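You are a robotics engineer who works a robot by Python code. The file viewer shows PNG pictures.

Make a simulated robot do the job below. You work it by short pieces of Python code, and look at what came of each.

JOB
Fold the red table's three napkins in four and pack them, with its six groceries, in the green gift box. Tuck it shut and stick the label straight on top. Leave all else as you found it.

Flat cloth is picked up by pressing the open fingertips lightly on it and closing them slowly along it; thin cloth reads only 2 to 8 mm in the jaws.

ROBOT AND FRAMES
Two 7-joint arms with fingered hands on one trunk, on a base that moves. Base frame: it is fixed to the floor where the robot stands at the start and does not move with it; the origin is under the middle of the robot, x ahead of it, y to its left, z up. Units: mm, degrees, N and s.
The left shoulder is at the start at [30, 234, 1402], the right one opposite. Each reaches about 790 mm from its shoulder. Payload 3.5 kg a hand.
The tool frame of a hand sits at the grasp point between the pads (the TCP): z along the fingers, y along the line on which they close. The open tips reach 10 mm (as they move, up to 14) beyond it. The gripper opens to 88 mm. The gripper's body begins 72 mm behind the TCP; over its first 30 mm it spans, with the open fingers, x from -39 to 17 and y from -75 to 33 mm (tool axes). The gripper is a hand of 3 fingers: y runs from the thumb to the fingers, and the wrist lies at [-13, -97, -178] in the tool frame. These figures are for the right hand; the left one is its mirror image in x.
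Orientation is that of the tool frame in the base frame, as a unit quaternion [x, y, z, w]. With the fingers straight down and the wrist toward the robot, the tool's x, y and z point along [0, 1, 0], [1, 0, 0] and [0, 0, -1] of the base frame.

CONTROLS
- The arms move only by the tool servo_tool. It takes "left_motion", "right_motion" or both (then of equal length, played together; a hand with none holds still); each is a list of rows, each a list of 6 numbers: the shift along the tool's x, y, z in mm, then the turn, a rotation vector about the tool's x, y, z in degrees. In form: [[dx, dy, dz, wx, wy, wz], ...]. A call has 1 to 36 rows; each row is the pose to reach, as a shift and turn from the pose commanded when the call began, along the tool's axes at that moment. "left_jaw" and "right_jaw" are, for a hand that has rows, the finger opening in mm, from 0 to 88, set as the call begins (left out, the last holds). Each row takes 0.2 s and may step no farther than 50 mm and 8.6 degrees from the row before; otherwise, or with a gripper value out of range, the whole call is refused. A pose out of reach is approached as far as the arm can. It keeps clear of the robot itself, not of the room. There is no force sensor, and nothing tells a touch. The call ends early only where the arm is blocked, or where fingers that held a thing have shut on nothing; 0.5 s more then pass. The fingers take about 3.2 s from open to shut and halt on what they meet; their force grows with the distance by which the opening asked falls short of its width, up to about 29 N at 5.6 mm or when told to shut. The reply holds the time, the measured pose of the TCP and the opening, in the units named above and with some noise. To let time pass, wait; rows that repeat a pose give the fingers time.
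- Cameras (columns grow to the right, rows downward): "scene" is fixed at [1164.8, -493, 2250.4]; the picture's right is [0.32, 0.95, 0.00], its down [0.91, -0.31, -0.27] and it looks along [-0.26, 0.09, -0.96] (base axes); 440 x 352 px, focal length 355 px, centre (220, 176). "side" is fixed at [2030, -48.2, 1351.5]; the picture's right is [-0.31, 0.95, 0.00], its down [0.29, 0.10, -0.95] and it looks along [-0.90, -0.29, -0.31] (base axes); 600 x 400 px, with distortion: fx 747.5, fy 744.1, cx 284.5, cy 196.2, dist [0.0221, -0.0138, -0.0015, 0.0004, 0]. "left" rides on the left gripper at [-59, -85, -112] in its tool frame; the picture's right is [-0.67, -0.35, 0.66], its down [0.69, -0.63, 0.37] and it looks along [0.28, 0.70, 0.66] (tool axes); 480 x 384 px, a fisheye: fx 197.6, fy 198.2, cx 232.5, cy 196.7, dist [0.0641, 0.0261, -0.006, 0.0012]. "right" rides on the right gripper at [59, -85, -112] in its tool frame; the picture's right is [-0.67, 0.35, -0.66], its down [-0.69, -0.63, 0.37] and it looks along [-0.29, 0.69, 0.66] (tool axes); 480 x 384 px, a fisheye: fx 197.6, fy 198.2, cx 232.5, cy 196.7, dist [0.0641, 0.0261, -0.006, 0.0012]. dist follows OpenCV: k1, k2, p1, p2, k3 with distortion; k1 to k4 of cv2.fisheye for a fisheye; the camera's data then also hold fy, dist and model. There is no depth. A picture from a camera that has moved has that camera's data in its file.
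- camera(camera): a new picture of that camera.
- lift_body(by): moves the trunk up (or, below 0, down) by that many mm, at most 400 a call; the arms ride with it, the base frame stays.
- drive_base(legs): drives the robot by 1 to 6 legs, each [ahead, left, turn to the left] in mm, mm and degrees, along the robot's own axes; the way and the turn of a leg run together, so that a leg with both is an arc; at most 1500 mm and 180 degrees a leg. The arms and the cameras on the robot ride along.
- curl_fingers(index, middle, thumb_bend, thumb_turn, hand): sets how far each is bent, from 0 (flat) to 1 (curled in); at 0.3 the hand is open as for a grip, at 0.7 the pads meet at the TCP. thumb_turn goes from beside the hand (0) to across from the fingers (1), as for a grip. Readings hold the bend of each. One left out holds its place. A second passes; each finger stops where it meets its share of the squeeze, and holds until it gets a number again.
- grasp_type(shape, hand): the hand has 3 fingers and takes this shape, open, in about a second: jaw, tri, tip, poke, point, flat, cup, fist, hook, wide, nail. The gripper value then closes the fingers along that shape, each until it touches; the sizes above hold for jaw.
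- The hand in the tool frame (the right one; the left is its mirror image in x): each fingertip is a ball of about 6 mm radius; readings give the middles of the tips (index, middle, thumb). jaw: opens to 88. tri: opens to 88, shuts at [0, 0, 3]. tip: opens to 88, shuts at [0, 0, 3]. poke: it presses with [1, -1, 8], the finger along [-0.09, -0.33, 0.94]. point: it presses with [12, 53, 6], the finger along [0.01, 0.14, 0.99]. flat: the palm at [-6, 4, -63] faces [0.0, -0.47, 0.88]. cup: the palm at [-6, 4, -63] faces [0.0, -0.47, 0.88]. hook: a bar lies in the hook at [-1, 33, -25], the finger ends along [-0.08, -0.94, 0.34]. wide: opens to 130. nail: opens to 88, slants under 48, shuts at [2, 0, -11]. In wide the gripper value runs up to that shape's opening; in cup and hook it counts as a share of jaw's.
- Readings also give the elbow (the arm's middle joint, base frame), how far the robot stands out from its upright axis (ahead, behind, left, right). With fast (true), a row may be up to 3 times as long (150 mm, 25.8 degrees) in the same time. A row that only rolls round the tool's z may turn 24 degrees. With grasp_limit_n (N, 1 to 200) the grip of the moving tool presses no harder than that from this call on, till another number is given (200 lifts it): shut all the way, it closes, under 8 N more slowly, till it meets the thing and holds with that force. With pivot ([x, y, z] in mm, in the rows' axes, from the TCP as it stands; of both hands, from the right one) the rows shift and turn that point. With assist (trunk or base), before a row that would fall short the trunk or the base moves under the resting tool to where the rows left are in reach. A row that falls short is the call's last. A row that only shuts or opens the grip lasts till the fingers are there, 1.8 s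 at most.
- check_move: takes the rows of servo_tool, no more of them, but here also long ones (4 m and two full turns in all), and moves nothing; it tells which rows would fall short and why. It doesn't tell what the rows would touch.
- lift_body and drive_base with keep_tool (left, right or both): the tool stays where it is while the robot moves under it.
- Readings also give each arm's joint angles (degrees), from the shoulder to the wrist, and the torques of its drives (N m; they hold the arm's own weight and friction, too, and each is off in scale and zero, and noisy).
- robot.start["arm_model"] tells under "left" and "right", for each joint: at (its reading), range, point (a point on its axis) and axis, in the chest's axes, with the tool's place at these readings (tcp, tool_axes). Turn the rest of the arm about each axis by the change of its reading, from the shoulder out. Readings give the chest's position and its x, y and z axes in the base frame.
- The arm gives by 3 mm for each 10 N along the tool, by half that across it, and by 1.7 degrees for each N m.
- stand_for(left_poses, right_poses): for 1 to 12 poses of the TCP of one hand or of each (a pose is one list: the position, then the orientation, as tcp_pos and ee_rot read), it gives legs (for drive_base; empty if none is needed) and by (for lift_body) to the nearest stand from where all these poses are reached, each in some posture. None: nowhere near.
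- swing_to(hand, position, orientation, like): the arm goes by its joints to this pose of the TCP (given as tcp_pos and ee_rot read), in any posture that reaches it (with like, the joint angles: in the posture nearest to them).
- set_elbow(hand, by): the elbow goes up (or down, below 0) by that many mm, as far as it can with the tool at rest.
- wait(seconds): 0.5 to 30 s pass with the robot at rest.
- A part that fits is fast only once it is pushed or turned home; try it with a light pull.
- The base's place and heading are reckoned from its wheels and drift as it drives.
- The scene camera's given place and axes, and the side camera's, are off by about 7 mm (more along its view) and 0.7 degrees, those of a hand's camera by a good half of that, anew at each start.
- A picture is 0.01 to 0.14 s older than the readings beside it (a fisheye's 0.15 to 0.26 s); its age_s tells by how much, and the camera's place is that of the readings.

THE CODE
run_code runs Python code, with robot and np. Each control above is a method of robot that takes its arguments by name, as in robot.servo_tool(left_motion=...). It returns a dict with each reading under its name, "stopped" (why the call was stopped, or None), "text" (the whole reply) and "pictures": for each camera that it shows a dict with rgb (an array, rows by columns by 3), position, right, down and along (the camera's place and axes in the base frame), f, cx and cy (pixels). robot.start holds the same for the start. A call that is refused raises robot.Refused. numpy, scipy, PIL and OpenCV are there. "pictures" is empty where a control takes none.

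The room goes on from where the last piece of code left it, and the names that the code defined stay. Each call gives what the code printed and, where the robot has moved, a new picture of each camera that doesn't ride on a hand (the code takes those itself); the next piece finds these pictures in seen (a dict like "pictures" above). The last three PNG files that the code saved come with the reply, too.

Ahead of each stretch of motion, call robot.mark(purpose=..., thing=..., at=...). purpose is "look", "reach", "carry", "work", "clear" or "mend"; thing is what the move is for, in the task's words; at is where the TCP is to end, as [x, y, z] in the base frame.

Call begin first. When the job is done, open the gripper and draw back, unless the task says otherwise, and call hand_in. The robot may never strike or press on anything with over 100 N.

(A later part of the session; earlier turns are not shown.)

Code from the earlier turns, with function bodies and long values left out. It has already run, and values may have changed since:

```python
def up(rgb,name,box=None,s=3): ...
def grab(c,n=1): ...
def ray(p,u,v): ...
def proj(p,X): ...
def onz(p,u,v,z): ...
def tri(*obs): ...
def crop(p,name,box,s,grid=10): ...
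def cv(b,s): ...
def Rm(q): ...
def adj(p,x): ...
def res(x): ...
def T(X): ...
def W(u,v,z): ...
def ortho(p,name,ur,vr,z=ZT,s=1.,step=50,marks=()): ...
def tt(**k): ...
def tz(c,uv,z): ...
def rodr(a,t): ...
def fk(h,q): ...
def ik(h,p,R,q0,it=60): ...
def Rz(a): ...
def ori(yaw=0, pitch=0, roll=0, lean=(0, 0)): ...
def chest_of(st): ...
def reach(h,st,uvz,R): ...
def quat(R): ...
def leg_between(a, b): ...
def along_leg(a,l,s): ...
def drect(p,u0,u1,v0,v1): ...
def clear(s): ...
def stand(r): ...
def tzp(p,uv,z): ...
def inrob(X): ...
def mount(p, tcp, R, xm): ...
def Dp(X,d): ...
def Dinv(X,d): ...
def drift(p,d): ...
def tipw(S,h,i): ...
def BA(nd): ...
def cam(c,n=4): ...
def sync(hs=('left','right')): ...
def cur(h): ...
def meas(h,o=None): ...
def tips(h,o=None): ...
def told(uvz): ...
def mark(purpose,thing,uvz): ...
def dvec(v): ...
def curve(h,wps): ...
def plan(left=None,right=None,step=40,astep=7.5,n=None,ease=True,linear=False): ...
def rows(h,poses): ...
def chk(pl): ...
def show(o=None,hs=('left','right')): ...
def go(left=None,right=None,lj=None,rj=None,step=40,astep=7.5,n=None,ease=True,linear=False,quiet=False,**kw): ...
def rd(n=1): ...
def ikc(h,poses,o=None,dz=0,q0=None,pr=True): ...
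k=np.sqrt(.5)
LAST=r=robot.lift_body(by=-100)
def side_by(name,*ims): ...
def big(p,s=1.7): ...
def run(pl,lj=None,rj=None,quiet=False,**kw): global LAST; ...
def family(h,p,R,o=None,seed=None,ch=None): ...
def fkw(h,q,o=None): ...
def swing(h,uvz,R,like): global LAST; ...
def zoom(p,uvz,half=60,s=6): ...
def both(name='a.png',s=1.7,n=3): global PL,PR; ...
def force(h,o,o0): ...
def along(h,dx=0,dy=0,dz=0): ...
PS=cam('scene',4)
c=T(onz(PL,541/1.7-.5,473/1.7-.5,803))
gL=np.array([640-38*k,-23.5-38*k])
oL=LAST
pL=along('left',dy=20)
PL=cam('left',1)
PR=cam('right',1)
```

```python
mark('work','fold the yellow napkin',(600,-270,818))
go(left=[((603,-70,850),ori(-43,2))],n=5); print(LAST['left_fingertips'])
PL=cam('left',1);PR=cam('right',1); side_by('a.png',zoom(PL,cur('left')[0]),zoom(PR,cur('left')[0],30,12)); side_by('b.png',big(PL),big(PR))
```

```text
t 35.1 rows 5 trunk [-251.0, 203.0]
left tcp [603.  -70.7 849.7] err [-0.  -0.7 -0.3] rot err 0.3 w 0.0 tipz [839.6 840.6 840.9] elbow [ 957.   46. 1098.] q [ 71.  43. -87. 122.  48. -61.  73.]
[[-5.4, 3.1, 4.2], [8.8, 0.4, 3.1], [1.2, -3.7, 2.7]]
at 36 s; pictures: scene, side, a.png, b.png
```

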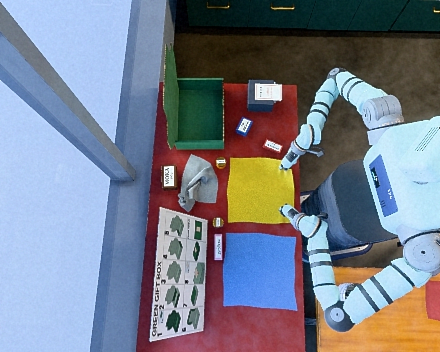

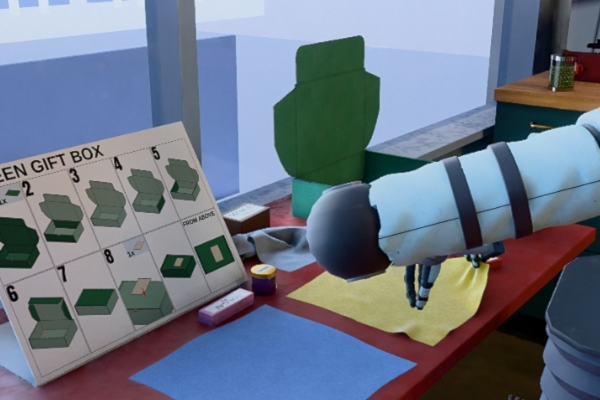

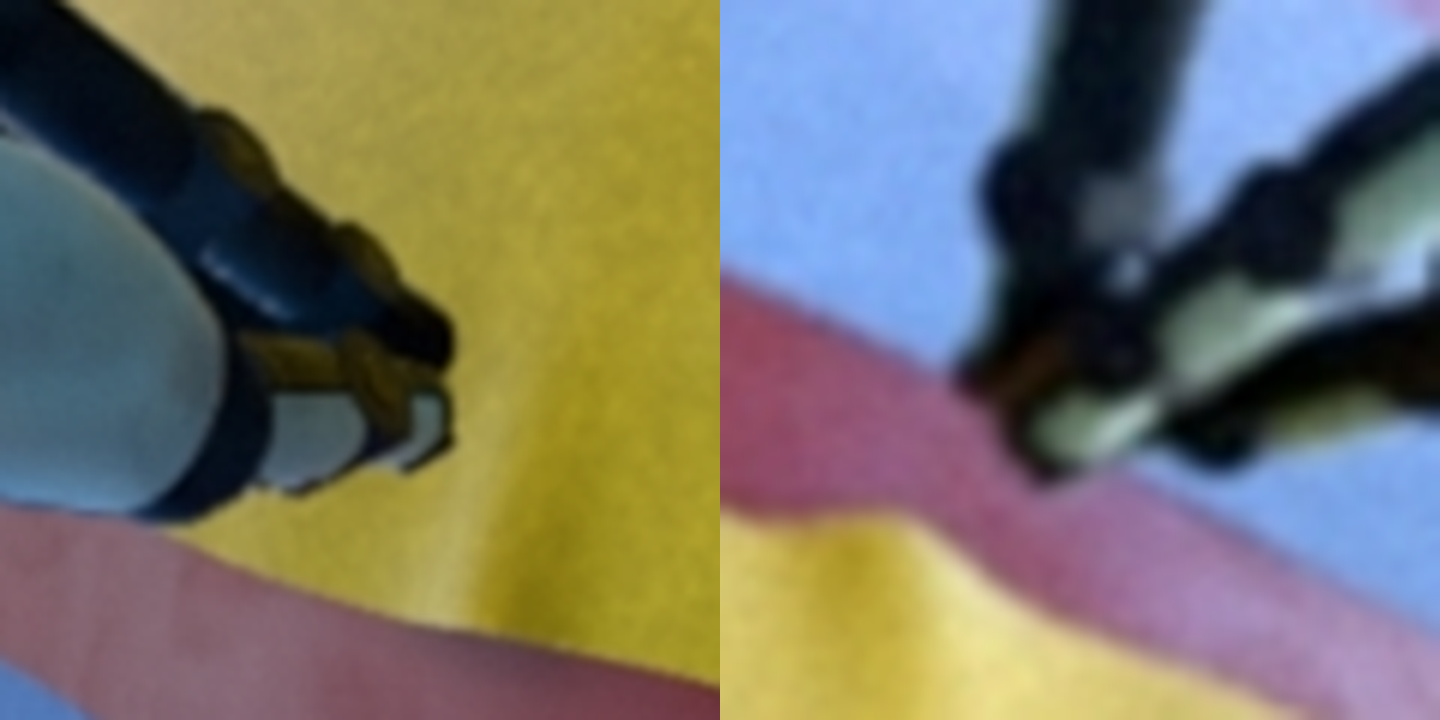

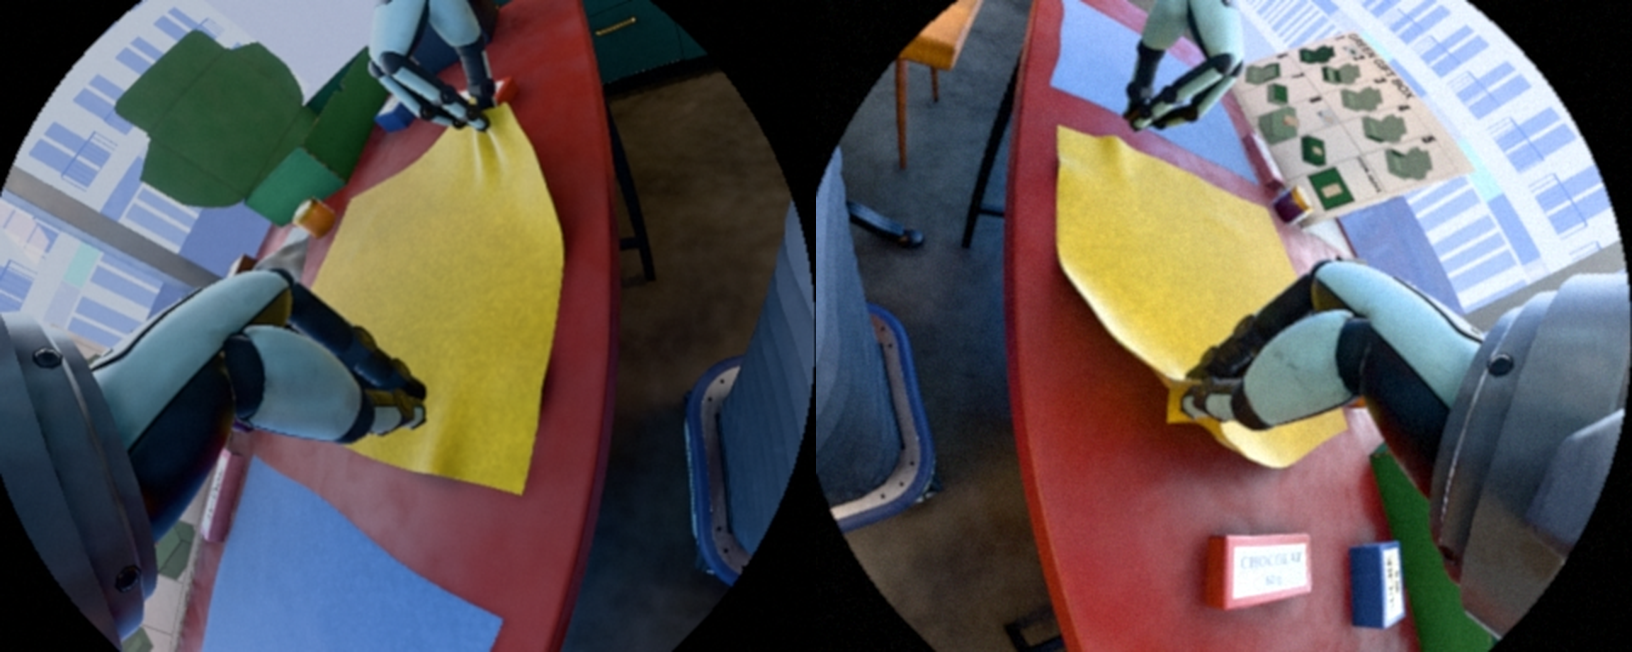

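```python
PL=cam('left',3); PS=cam('scene',4); PR=cam('right',3)
side_by('a.png',ortho(PL,None,(520,680),(-160,10),s=4,step=20),ortho(PR,None,(520,680),(-160,10),s=4,step=20))
print(T(onz(PL,523/1.7-.5,494/1.7-.5,803)))
```

```text
[630.8818074  -27.23911624 803.        ]
at 39 s; pictures: a.png
```

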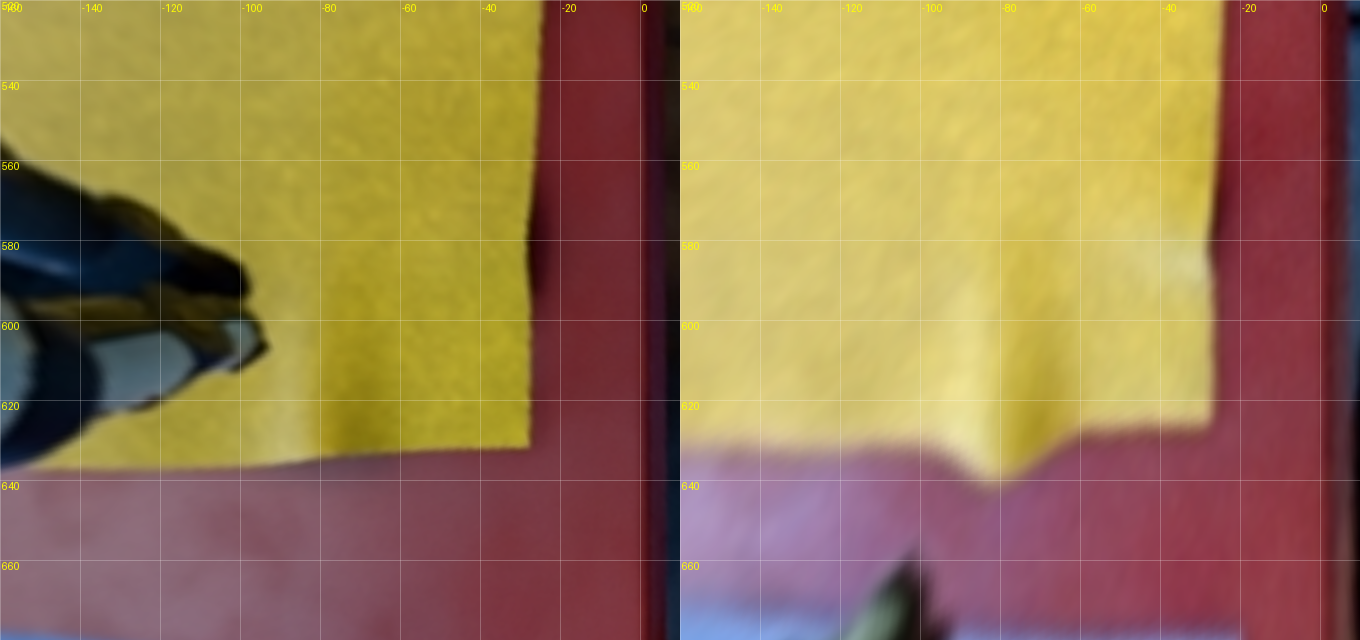

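```python
gL=np.array([631-39*k,-27.5-39*k])
mark('mend','yellow napkin, regrip the left corner',(*gL,808))
go(left=[((*gL,820),ori(-45,0))],lj=40,n=7,grasp_limit_n=12); print(LAST['left_fingertips']); oL=LAST
go(left=[((*gL,807.5),ori(-45,0))],n=3); print(LAST['left_fingertips'],force('left',LAST,oL))
pL=along('left',dy=8);pL[2]=807.5
go(left=[(pL,ori(-45,0))],lj=18,n=4); print(LAST['left_fingertips'],force('left',LAST,oL))
PL=cam('left',1);PR=cam('right',1); side_by('a.png',zoom(PL,cur('left')[0]),zoom(PR,cur('left')[0],30,12))
```

```text
t 41.1 rows 7 trunk [-251.0, 203.0]
left tcp [603.2 -55.4 820. ] err [-0.2 -0.3  0. ] rot err 0.4 w 38.8 tipz [809.8 810.3 811.8] elbow [ 952.   50. 1082.] q [ 68.  42. -90. 121.  46. -60.  71.]
[[-5.8, 25.6, 4.0], [8.1, 25.0, 3.5], [-0.5, -26.4, 2.4]]
t 42.0 rows 3 trunk [-251.0, 203.0]
left tcp [603.  -55.7 810. ] err [-0.4 -0.6  2.5] rot err 0.1 w 38.8 tipz [799.5 801.3 801.6] elbow [ 951.   52. 1074.] q [ 67.  41. -90. 119.  44. -59.  70.]
[[-4.8, 25.2, 4.5], [9.4, 25.0, 2.6], [-0.5, -26.4, 2.4]] [-0.9 -1.8  4.9]
t 43.3 rows 4 trunk [-251.0, 203.0]
left tcp [597.2 -61.5 807.5] err [-0.6 -0.8  0. ] rot err 0.3 w 17.9 tipz [800.9 801.1 802.5] elbow [ 945.   48. 1072.] q [ 67.  40. -90. 118.  45. -58.  70.]
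[[-4.8, 9.0, 0.6], [9.3, 11.1, 0.3], [-1.5, -2.4, -1.0]] [-1.5 -1.4  2.3]
at 44 s; pictures: scene, side, a.png
```

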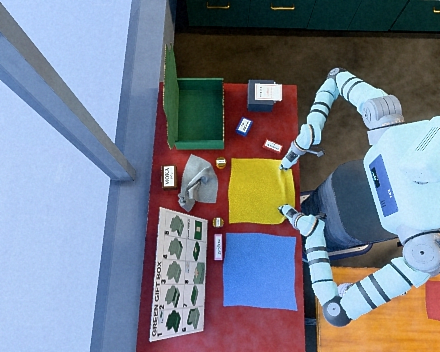

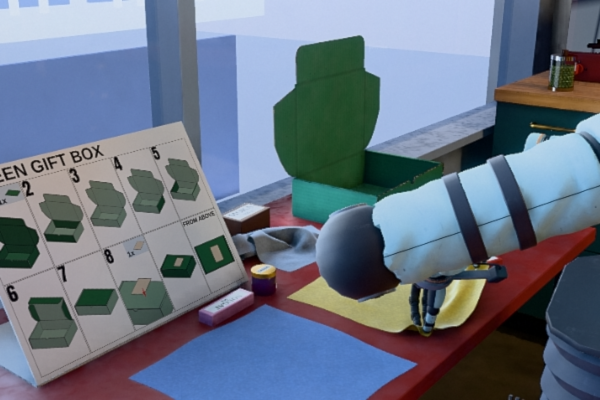

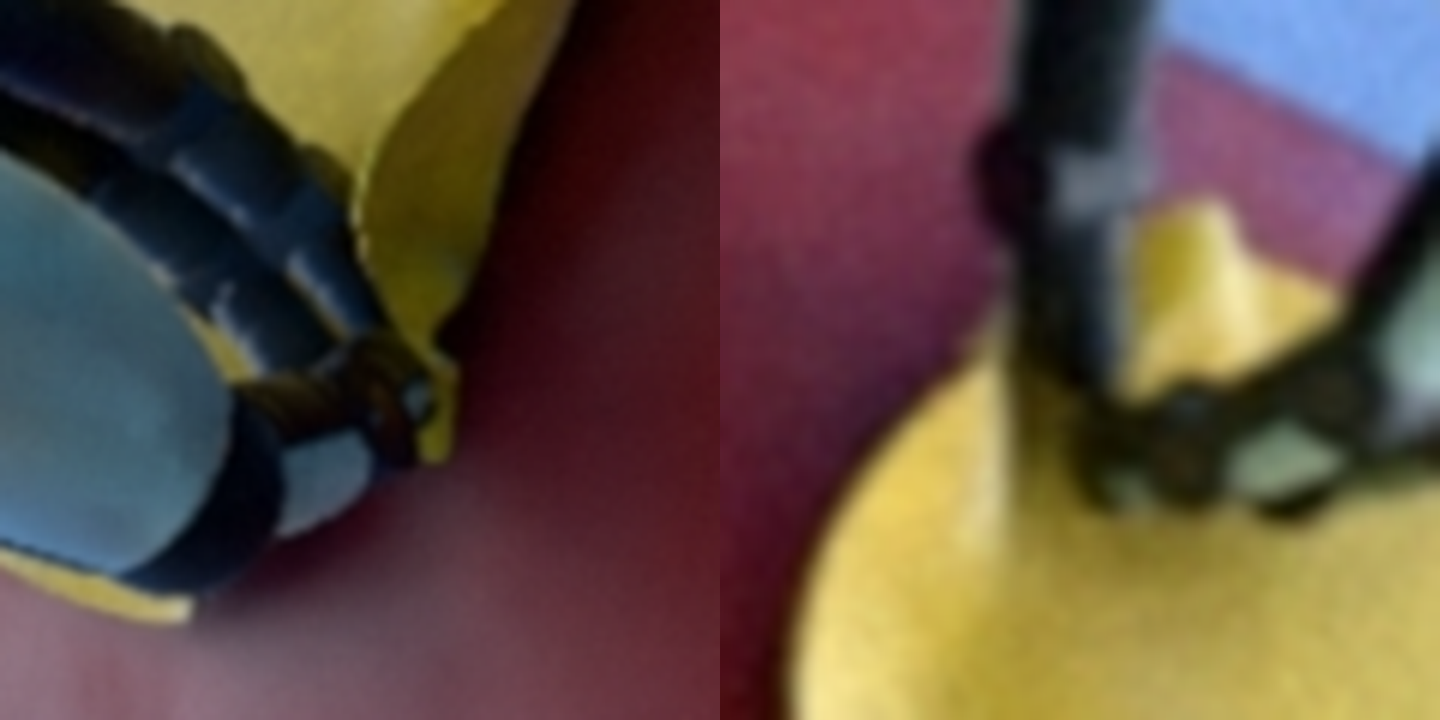

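```python
p=cur('left')[0]
go(left=[(p+[0,0,1],ori(-45,0))],lj=0,n=3); print(LAST['left_fingertips'],force('left',LAST,oL))
mark('work','fold the yellow napkin',(600,-270,818))
go(left=[((600,-68,850),ori(-43,2))],n=5); print(LAST['left_fingertips'])
PL=cam('left',1);PR=cam('right',1); side_by('a.png',zoom(PL,cur('left')[0]),zoom(PR,cur('left')[0],30,12)); side_by('b.png',big(PL),big(PR))
```

```text
t 45.2 rows 3 trunk [-251.0, 203.0]
left tcp [597.8 -61.  809. ] err [ 0.1 -0.3  0.5] rot err 0.4 w 7.2 tipz [801.3 800.8 803. ] elbow [ 946.   48. 1073.] q [ 68.  40. -90. 118.  46. -59.  70.]
[[-4.7, 8.2, 1.6], [9.1, 6.7, 2.2], [-0.2, -3.1, 0.0]] [-0.4 -0.8  2.8]
t 46.7 rows 5 trunk [-251.0, 203.0]
left tcp [599.5 -68.7 849.4] err [-0.5 -0.7 -0.6] rot err 0.4 w 6.5 tipz [841.5 841.5 843.3] elbow [ 954.   46. 1093.] q [ 70.  42. -86. 123.  48. -62.  73.]
[[-3.5, 7.9, 2.1], [9.1, 6.7, 2.2], [-0.2, -3.1, 0.0]]
at 47 s; pictures: scene, side, a.png, b.png
```

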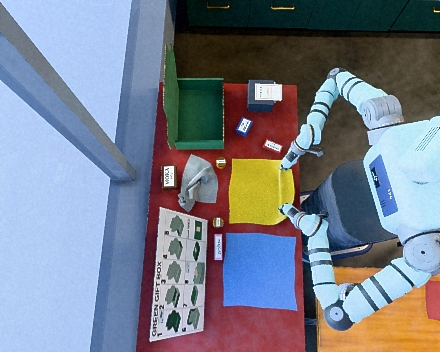

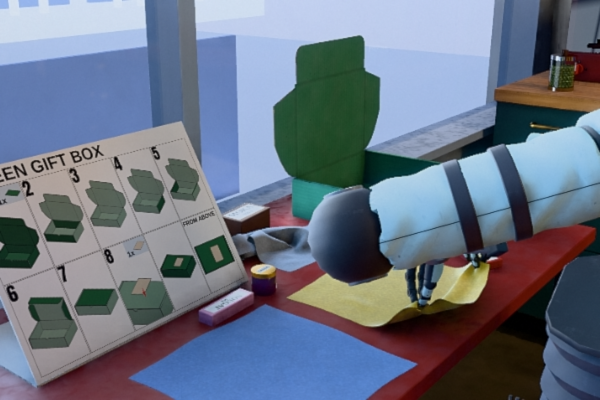

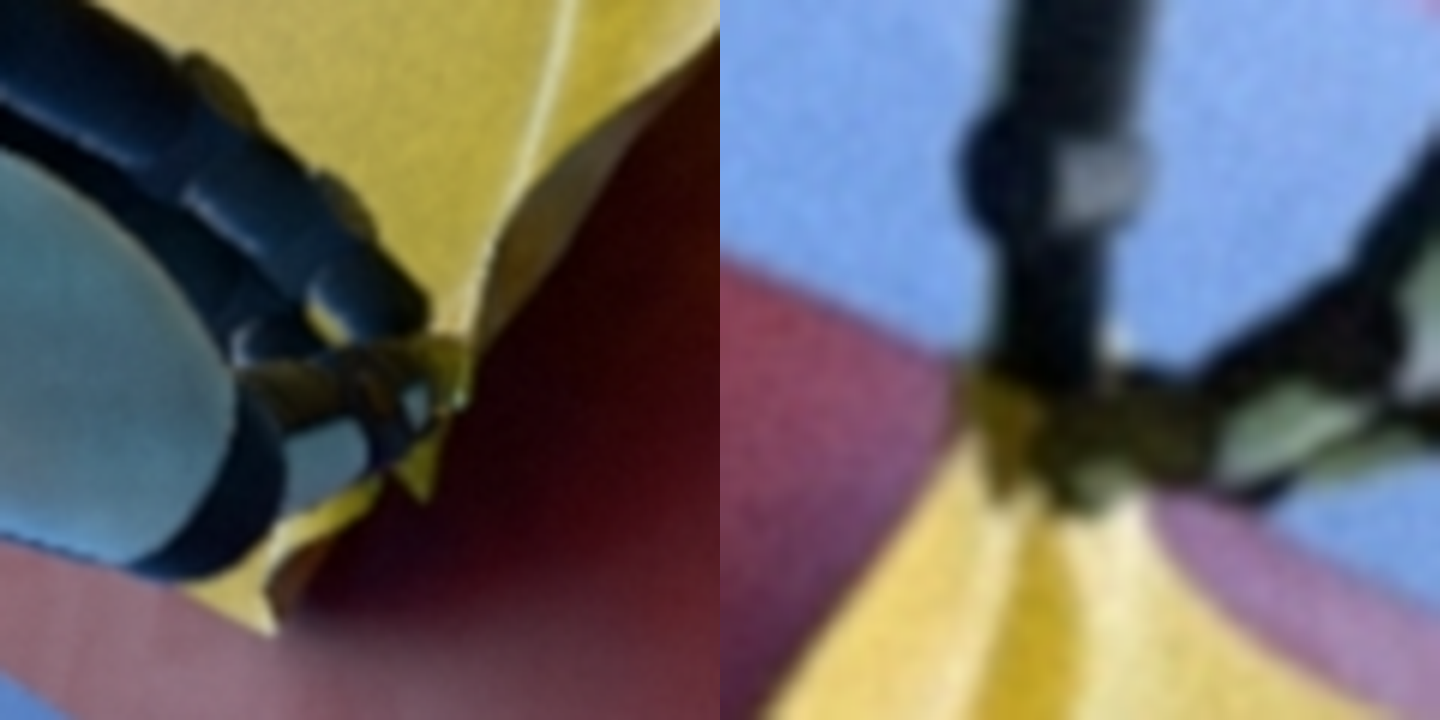

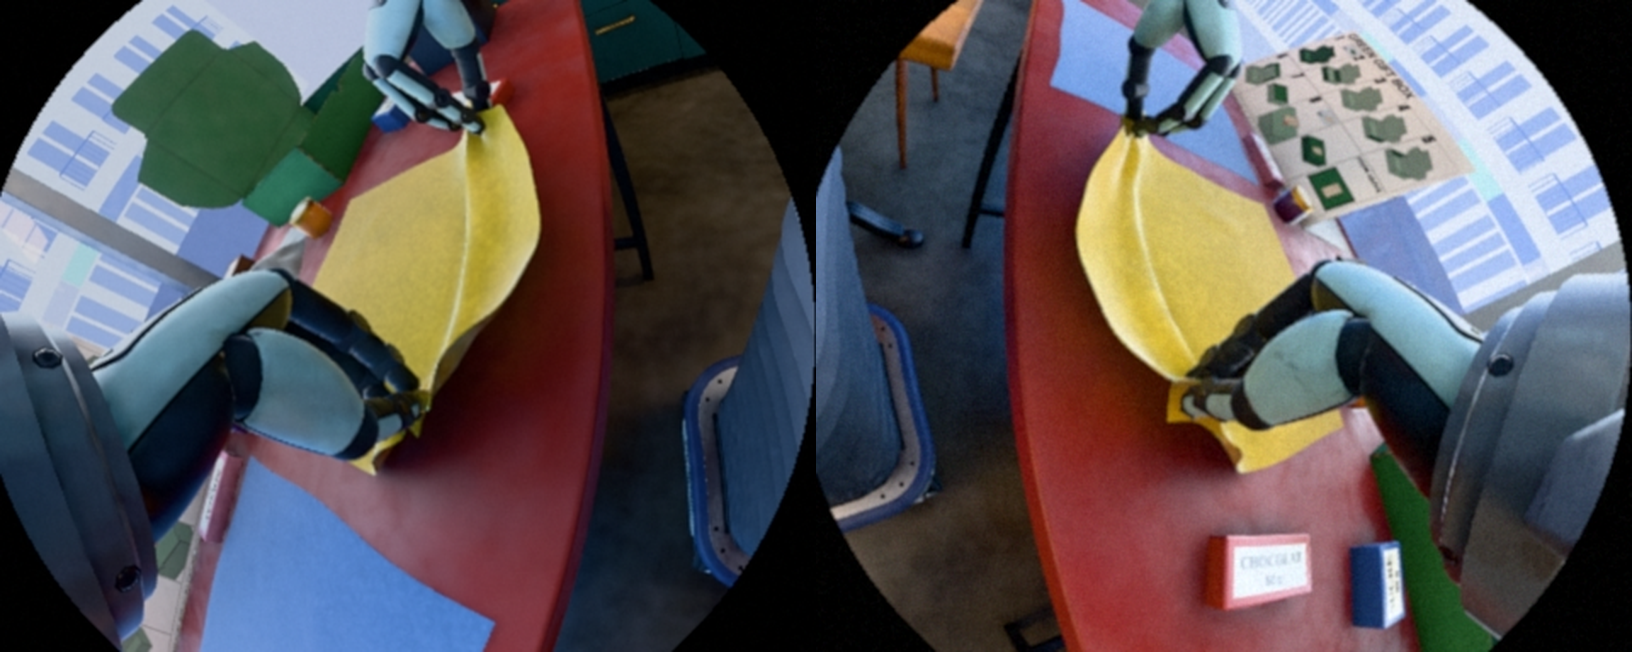

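```python
def arc(u0,u1,yaw0,yaw1,pts):
    o=[]
    for i,(v,z) in enumerate(pts):
        f=min(1,(i+1)/2); g=(i+1)/len(pts); o.append(((u0+(u1-u0)*f,v,z),ori(yaw0+(yaw1-yaw0)*g)))
    return o
pts=[(-105,888),(-160,900),(-215,876),(-250,842)]
pl=plan(left=arc(600,605,-43,-52,pts),right=arc(412,394,43,52,pts),step=20); chk(pl); run(pl)
print(LAST['left_fingertips'],LAST['right_fingertips'])
both('b.png'); PS=cam('scene'); ortho(PS,'a.png',(320,700),(-380,20),s=2.5)
```

```text
CHECK {'left': 13, 'right': 13} every row is in reach
left fingertips at the last pose, as now bent (base frame): [[933.0, -340.0, 840.0], [938.0, -352.0, 840.0], [944.0, -341.0, 842.0]]
right fingertips at the last pose, as now bent (base frame): [[750.0, -265.0, 837.0], [737.0, -271.0, 836.0], [742.0, -260.0, 837.0]]
t 50.3 rows 13 trunk [-251.0, 203.0]
left tcp [ 604.4 -250.6  841.4] err [-0.6 -0.6 -0.6] rot err 0.4 w 6.5 tipz [833.2 833.1 835.4] elbow [ 877.   -3. 1116.] q [ 80.  28. -85.  72.  95. -41.   7.]
right tcp [ 394.5 -250.4  839.8] err [ 0.5 -0.4 -2.2] rot err 0.3 w 0.0 tipz [830.8 830.1 830.4] elbow [ 123.   20. 1008.] q [ 30.  52. -27. 101.  81. -69.  11.]
[[-3.5, 7.9, 2.1], [9.1, 6.7, 2.2], [-0.2, -3.1, 0.0]] [[5.1, 1.3, 3.0], [-10.0, -2.5, 3.7], [1.4, -6.5, 3.4]]
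at 50 s; pictures: scene, side, b.png, a.png
```

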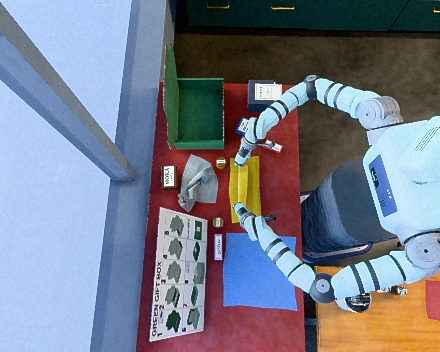

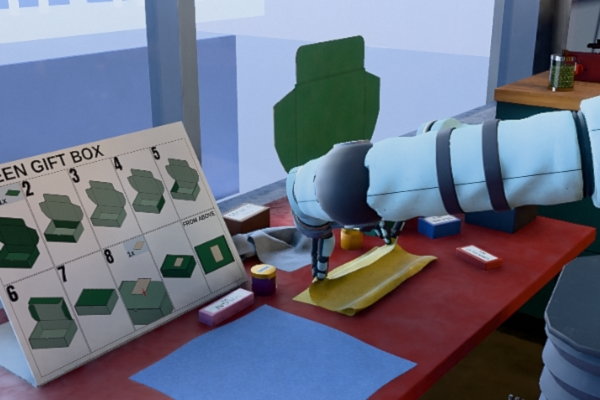

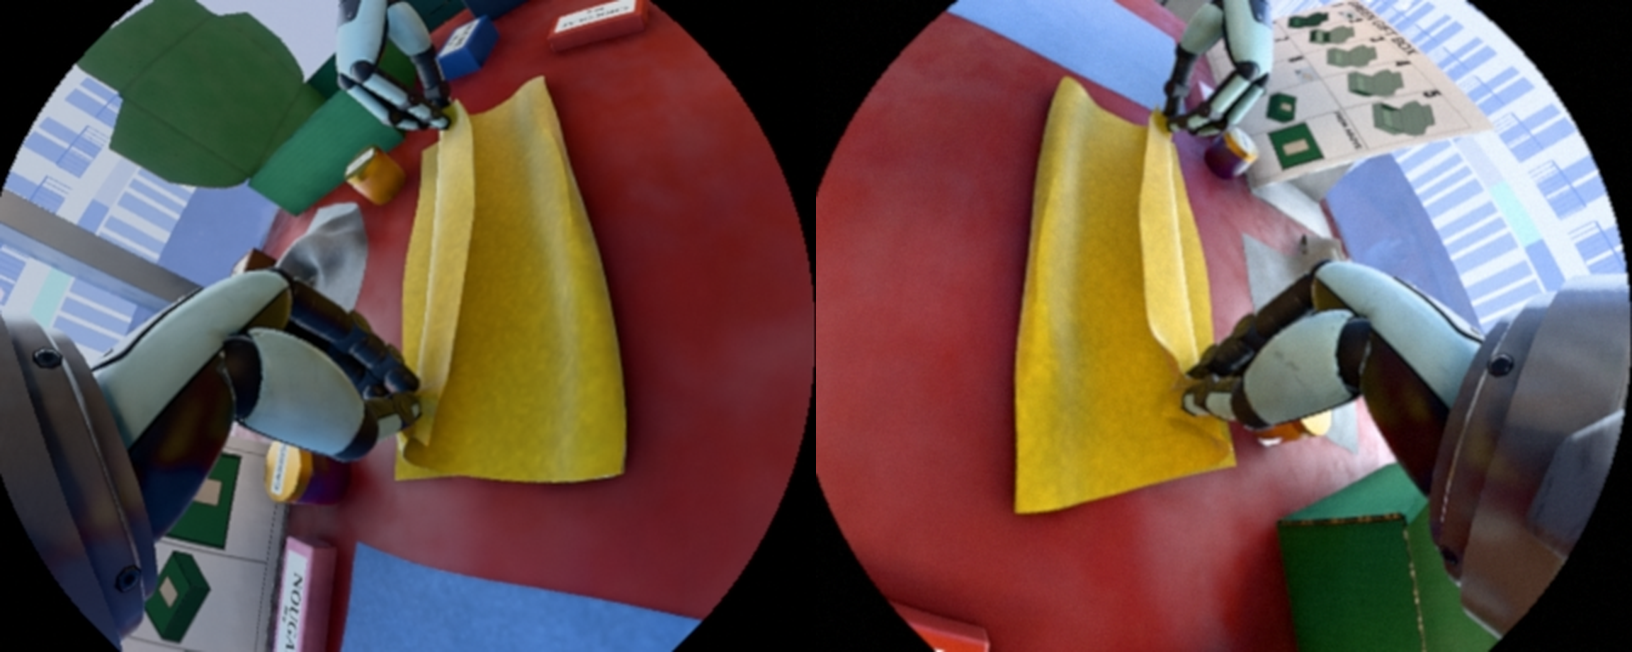

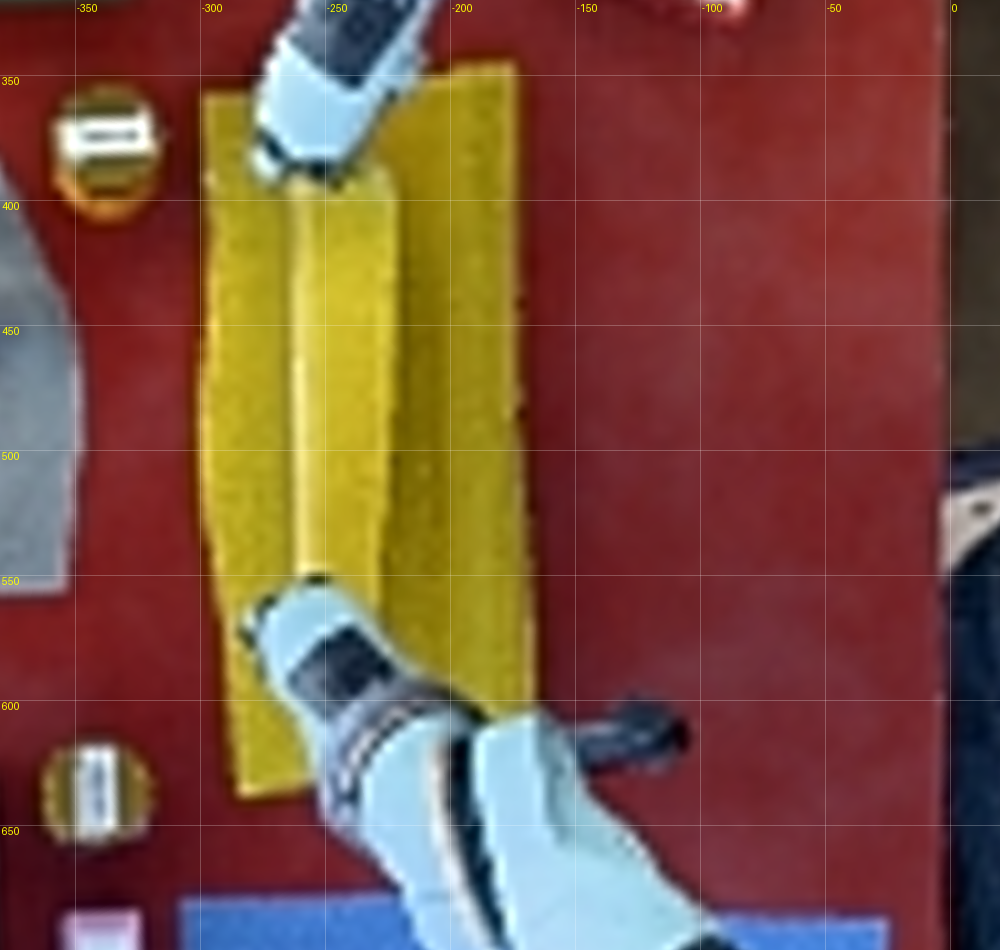

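```python
go(left=[((604,-250,824),ori(-54))],right=[((392,-261,825),ori(54))],n=3,quiet=True)
mark('clear','yellow napkin',(350,-240,900))
pL=cur('left')[0];pR=cur('right')[0]
go(left=[(pL+[2,0,2],ori(-54))],right=[(pR+[-2,0,2],ori(54))],lj=30,rj=30,n=4,quiet=True,grasp_limit_n=12)
go(left=[((625,-255,860),ori(-54)),((665,-235,905),ori(-60))],right=[((372,-262,860),ori(54)),((345,-225,915),ori(54))],step=30)
both('b.png'); PS=cam('scene'); ortho(PS,'a.png',(320,700),(-380,20),s=2.5)
```

```text
t 54.7 rows 5 trunk [-251.0, 203.0]
left tcp [ 664.2 -236.3  905.3] err [-0.8 -1.3  0.3] rot err 0.5 w 27.0 tipz [896.4 894.8 896.8] elbow [ 935.   19. 1148.] q [ 82.  41. -79.  82. 110. -50.  -7.]
right tcp [ 344.9 -225.4  912.3] err [-0.1 -0.4 -2.7] rot err 0.3 w 31.5 tipz [903.5 903.5 904.6] elbow [  73.   40. 1062.] q [ 26.  66. -19. 111.  96. -73.  11.]
at 55 s; pictures: scene, side, b.png, a.png
```

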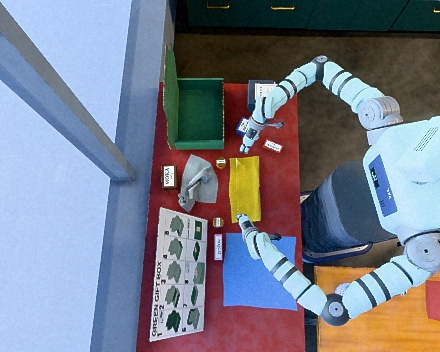

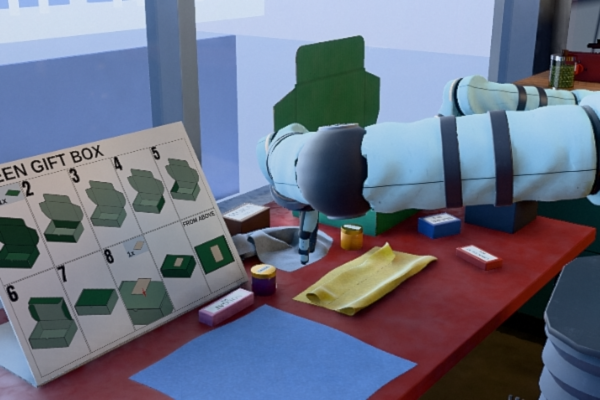

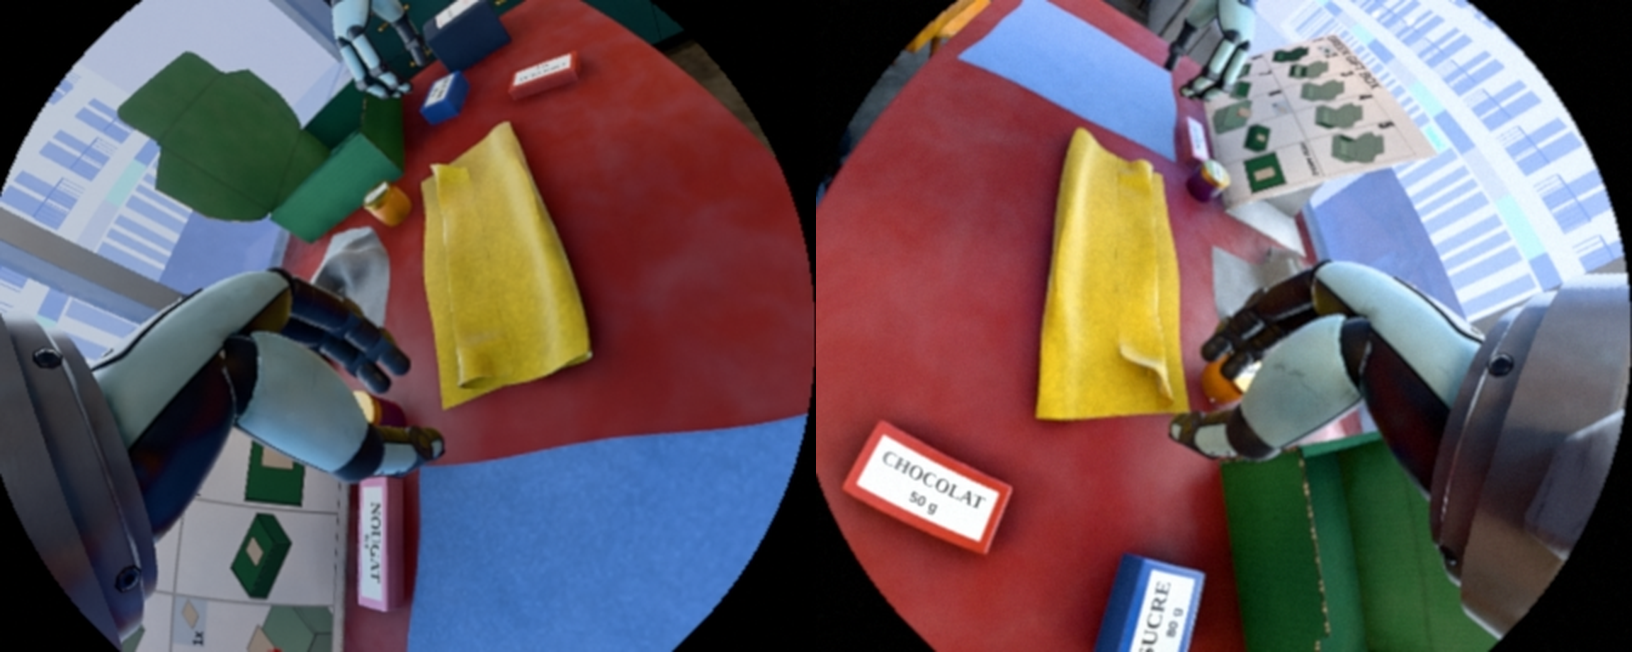

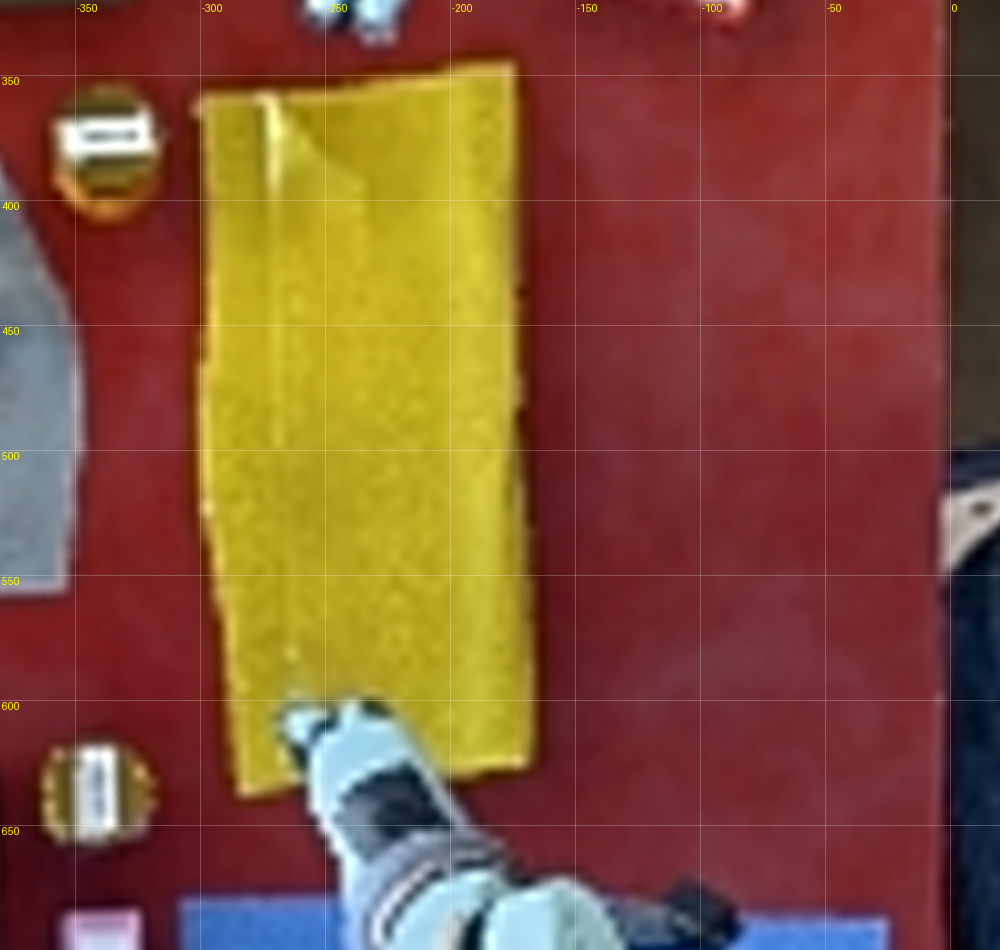

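```python
PL=cam('left',8);PR=cam('right',8);PD=cam('side',8)
side_by('a.png',zoom(PL,(560,-230,810),65,6),zoom(PR,(430,-230,810),65,6))
crop(PD,'b.png',(280,230,450,325),9)
side_by('c.png',ortho(PL,None,(340,660),(-320,-140),z=808,s=3.5,step=20),ortho(PR,None,(340,660),(-320,-140),z=808,s=3.5,step=20))
```

```text
at 55 s; pictures: a.png, b.png, c.png
```

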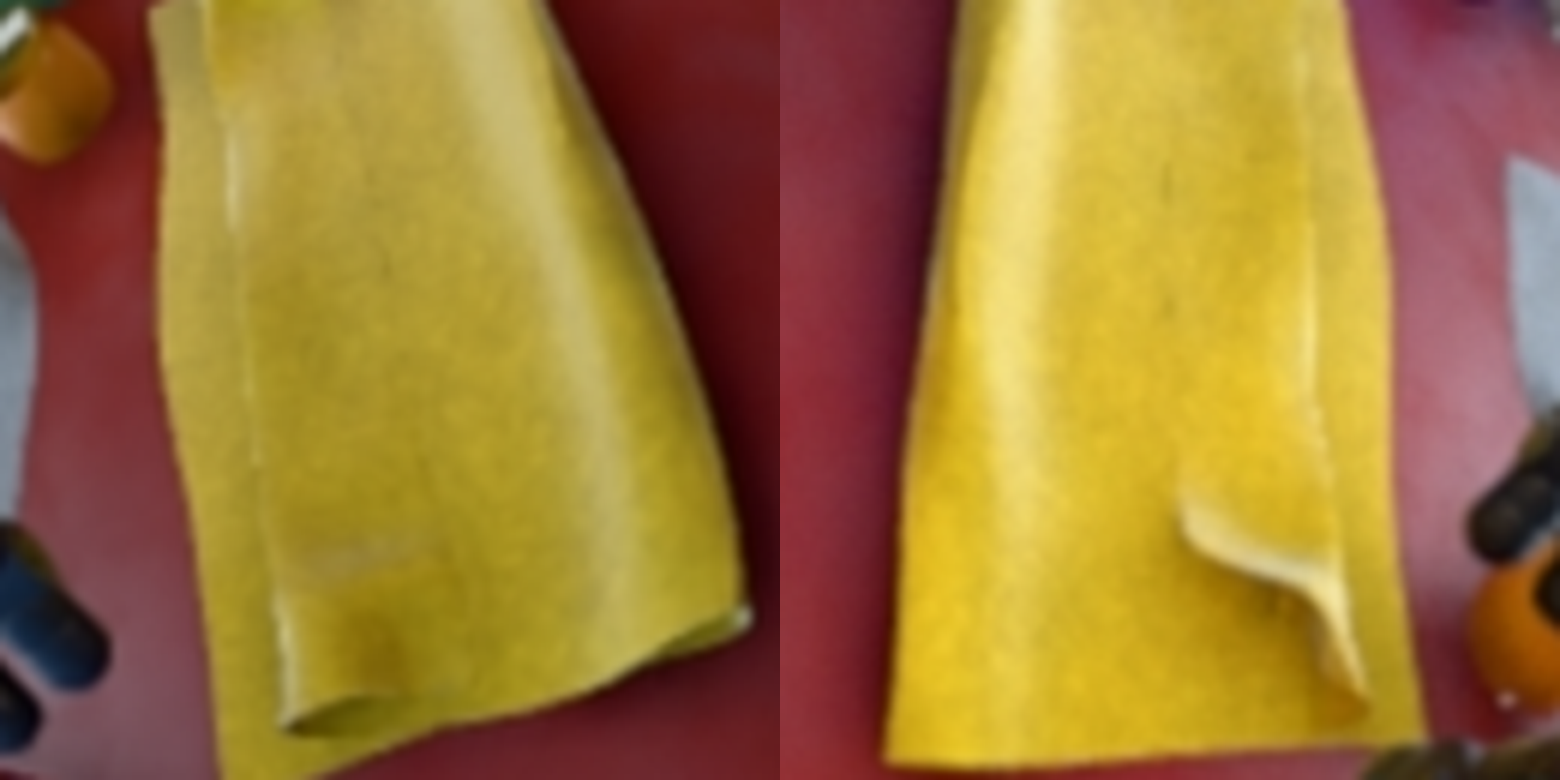

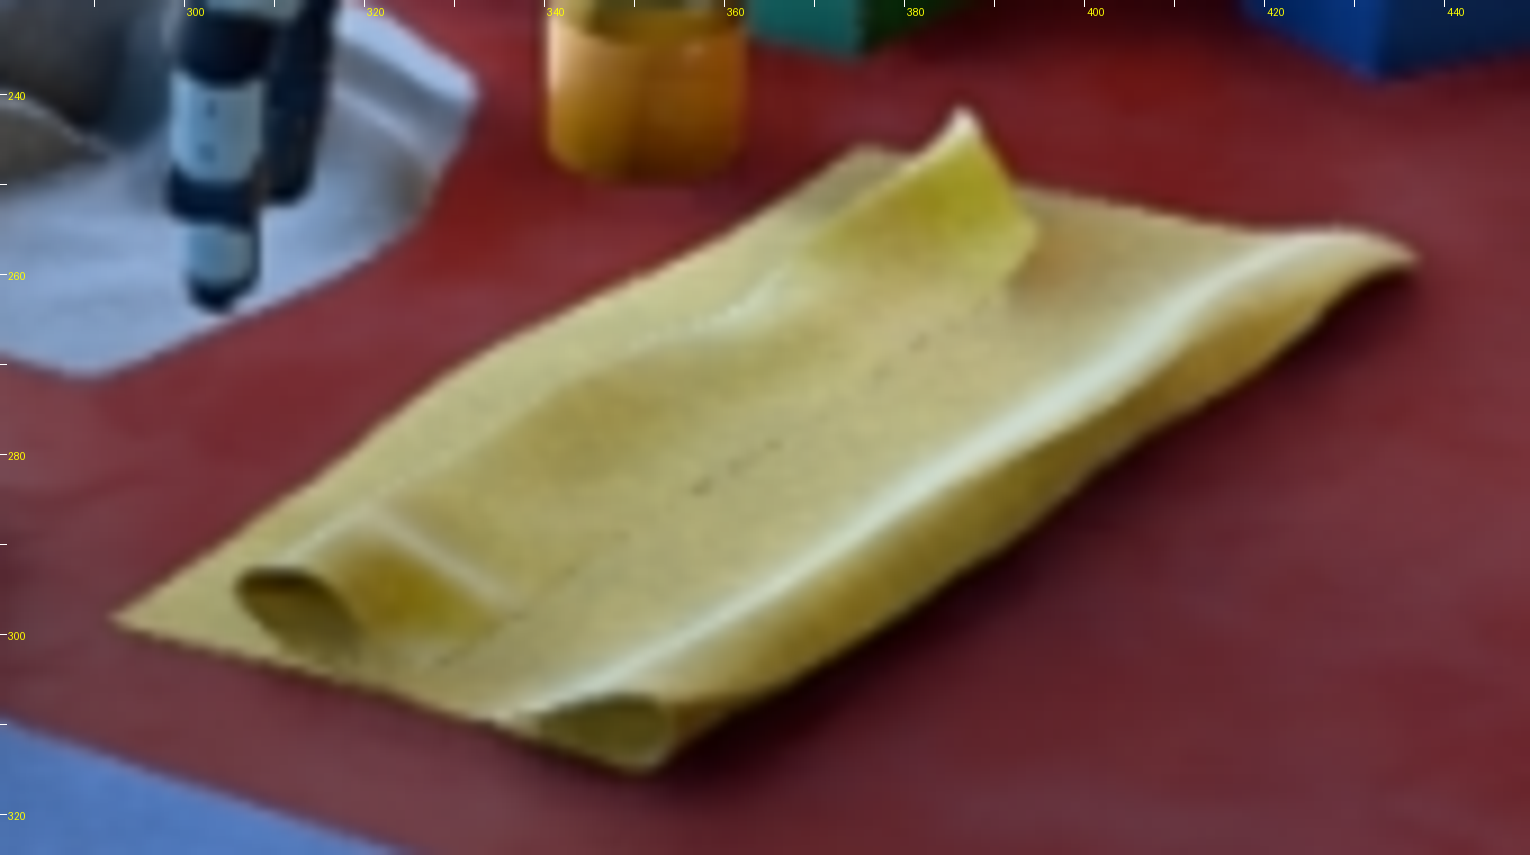

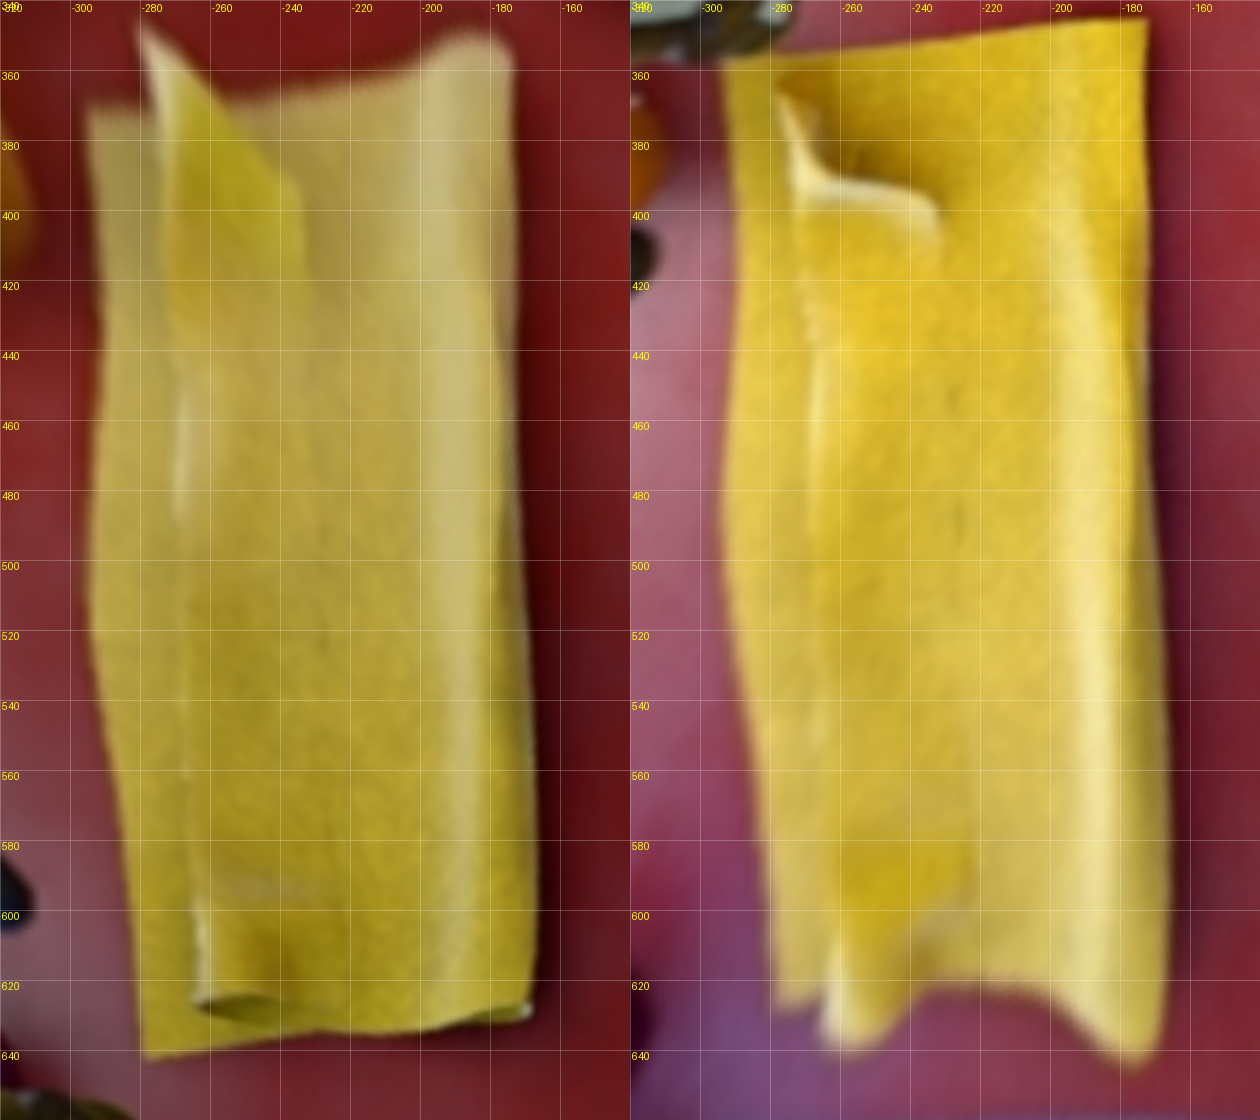

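```python
mark('mend','smooth the turned-back hem of the yellow napkin',(418,-228,812))
pl=plan(left=[((595,-219,860),ori(-15,4)),((585,-218.5,825),ori(-5,4))],right=[((405,-228,860),ori(15,4)),((418,-227.5,825),ori(5,4))],step=30); chk(pl)
run(pl,lj=13,rj=13); oL=LAST
print(LAST['left_fingertips'],LAST['right_fingertips'])
both('b.png'); side_by('a.png',zoom(PL,cur('left')[0]),zoom(PR,cur('right')[0]))
print(np.round(tips('left'),1),np.round(tips('right'),1))
```

```text
CHECK {'left': 9, 'right': 9} every row is in reach
left fingertips at the last pose, as now bent (base frame): [[920.0, -322.0, 823.0], [933.0, -328.0, 822.0], [943.0, -286.0, 820.0]]
right fingertips at the last pose, as now bent (base frame): [[774.0, -276.0, 822.0], [761.0, -272.0, 822.0], [781.0, -233.0, 820.0]]
t 56.9 rows 9 trunk [-251.0, 203.0]
left tcp [ 584.5 -218.2  825.3] err [-0.5  0.3  0.3] rot err 0.4 w 13.3 tipz [817.5 817.2 816.8] elbow [8.590e+02 1.000e+00 1.083e+03] q [ 76.  23. -86.  89.  50. -75. 104.]
right tcp [ 418.2 -227.4  823.1] err [ 0.2  0.1 -1.9] rot err 0.4 w 14.8 tipz [814.7 814.8 814.1] elbow [163.  47. 951.] q [ 24.  40. -31. 114.  40. -93.  81.]
[[-5.8, 12.5, 2.6], [9.9, 11.7, 2.9], [-0.4, -12.8, 1.7]] [[4.9, 12.0, 3.3], [-9.0, 12.6, 3.1], [0.5, -13.1, 2.1]]
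[[ 577.7 -230.3  823.5]
 [ 593.4 -230.8  823.2]
 [ 585.2 -205.5  822.8]] [[ 424.2 -239.1  820.7]
 [ 410.4 -241.   820.8]
 [ 417.6 -214.5  820.1]]
at 57 s; pictures: scene, side, b.png, a.png
```

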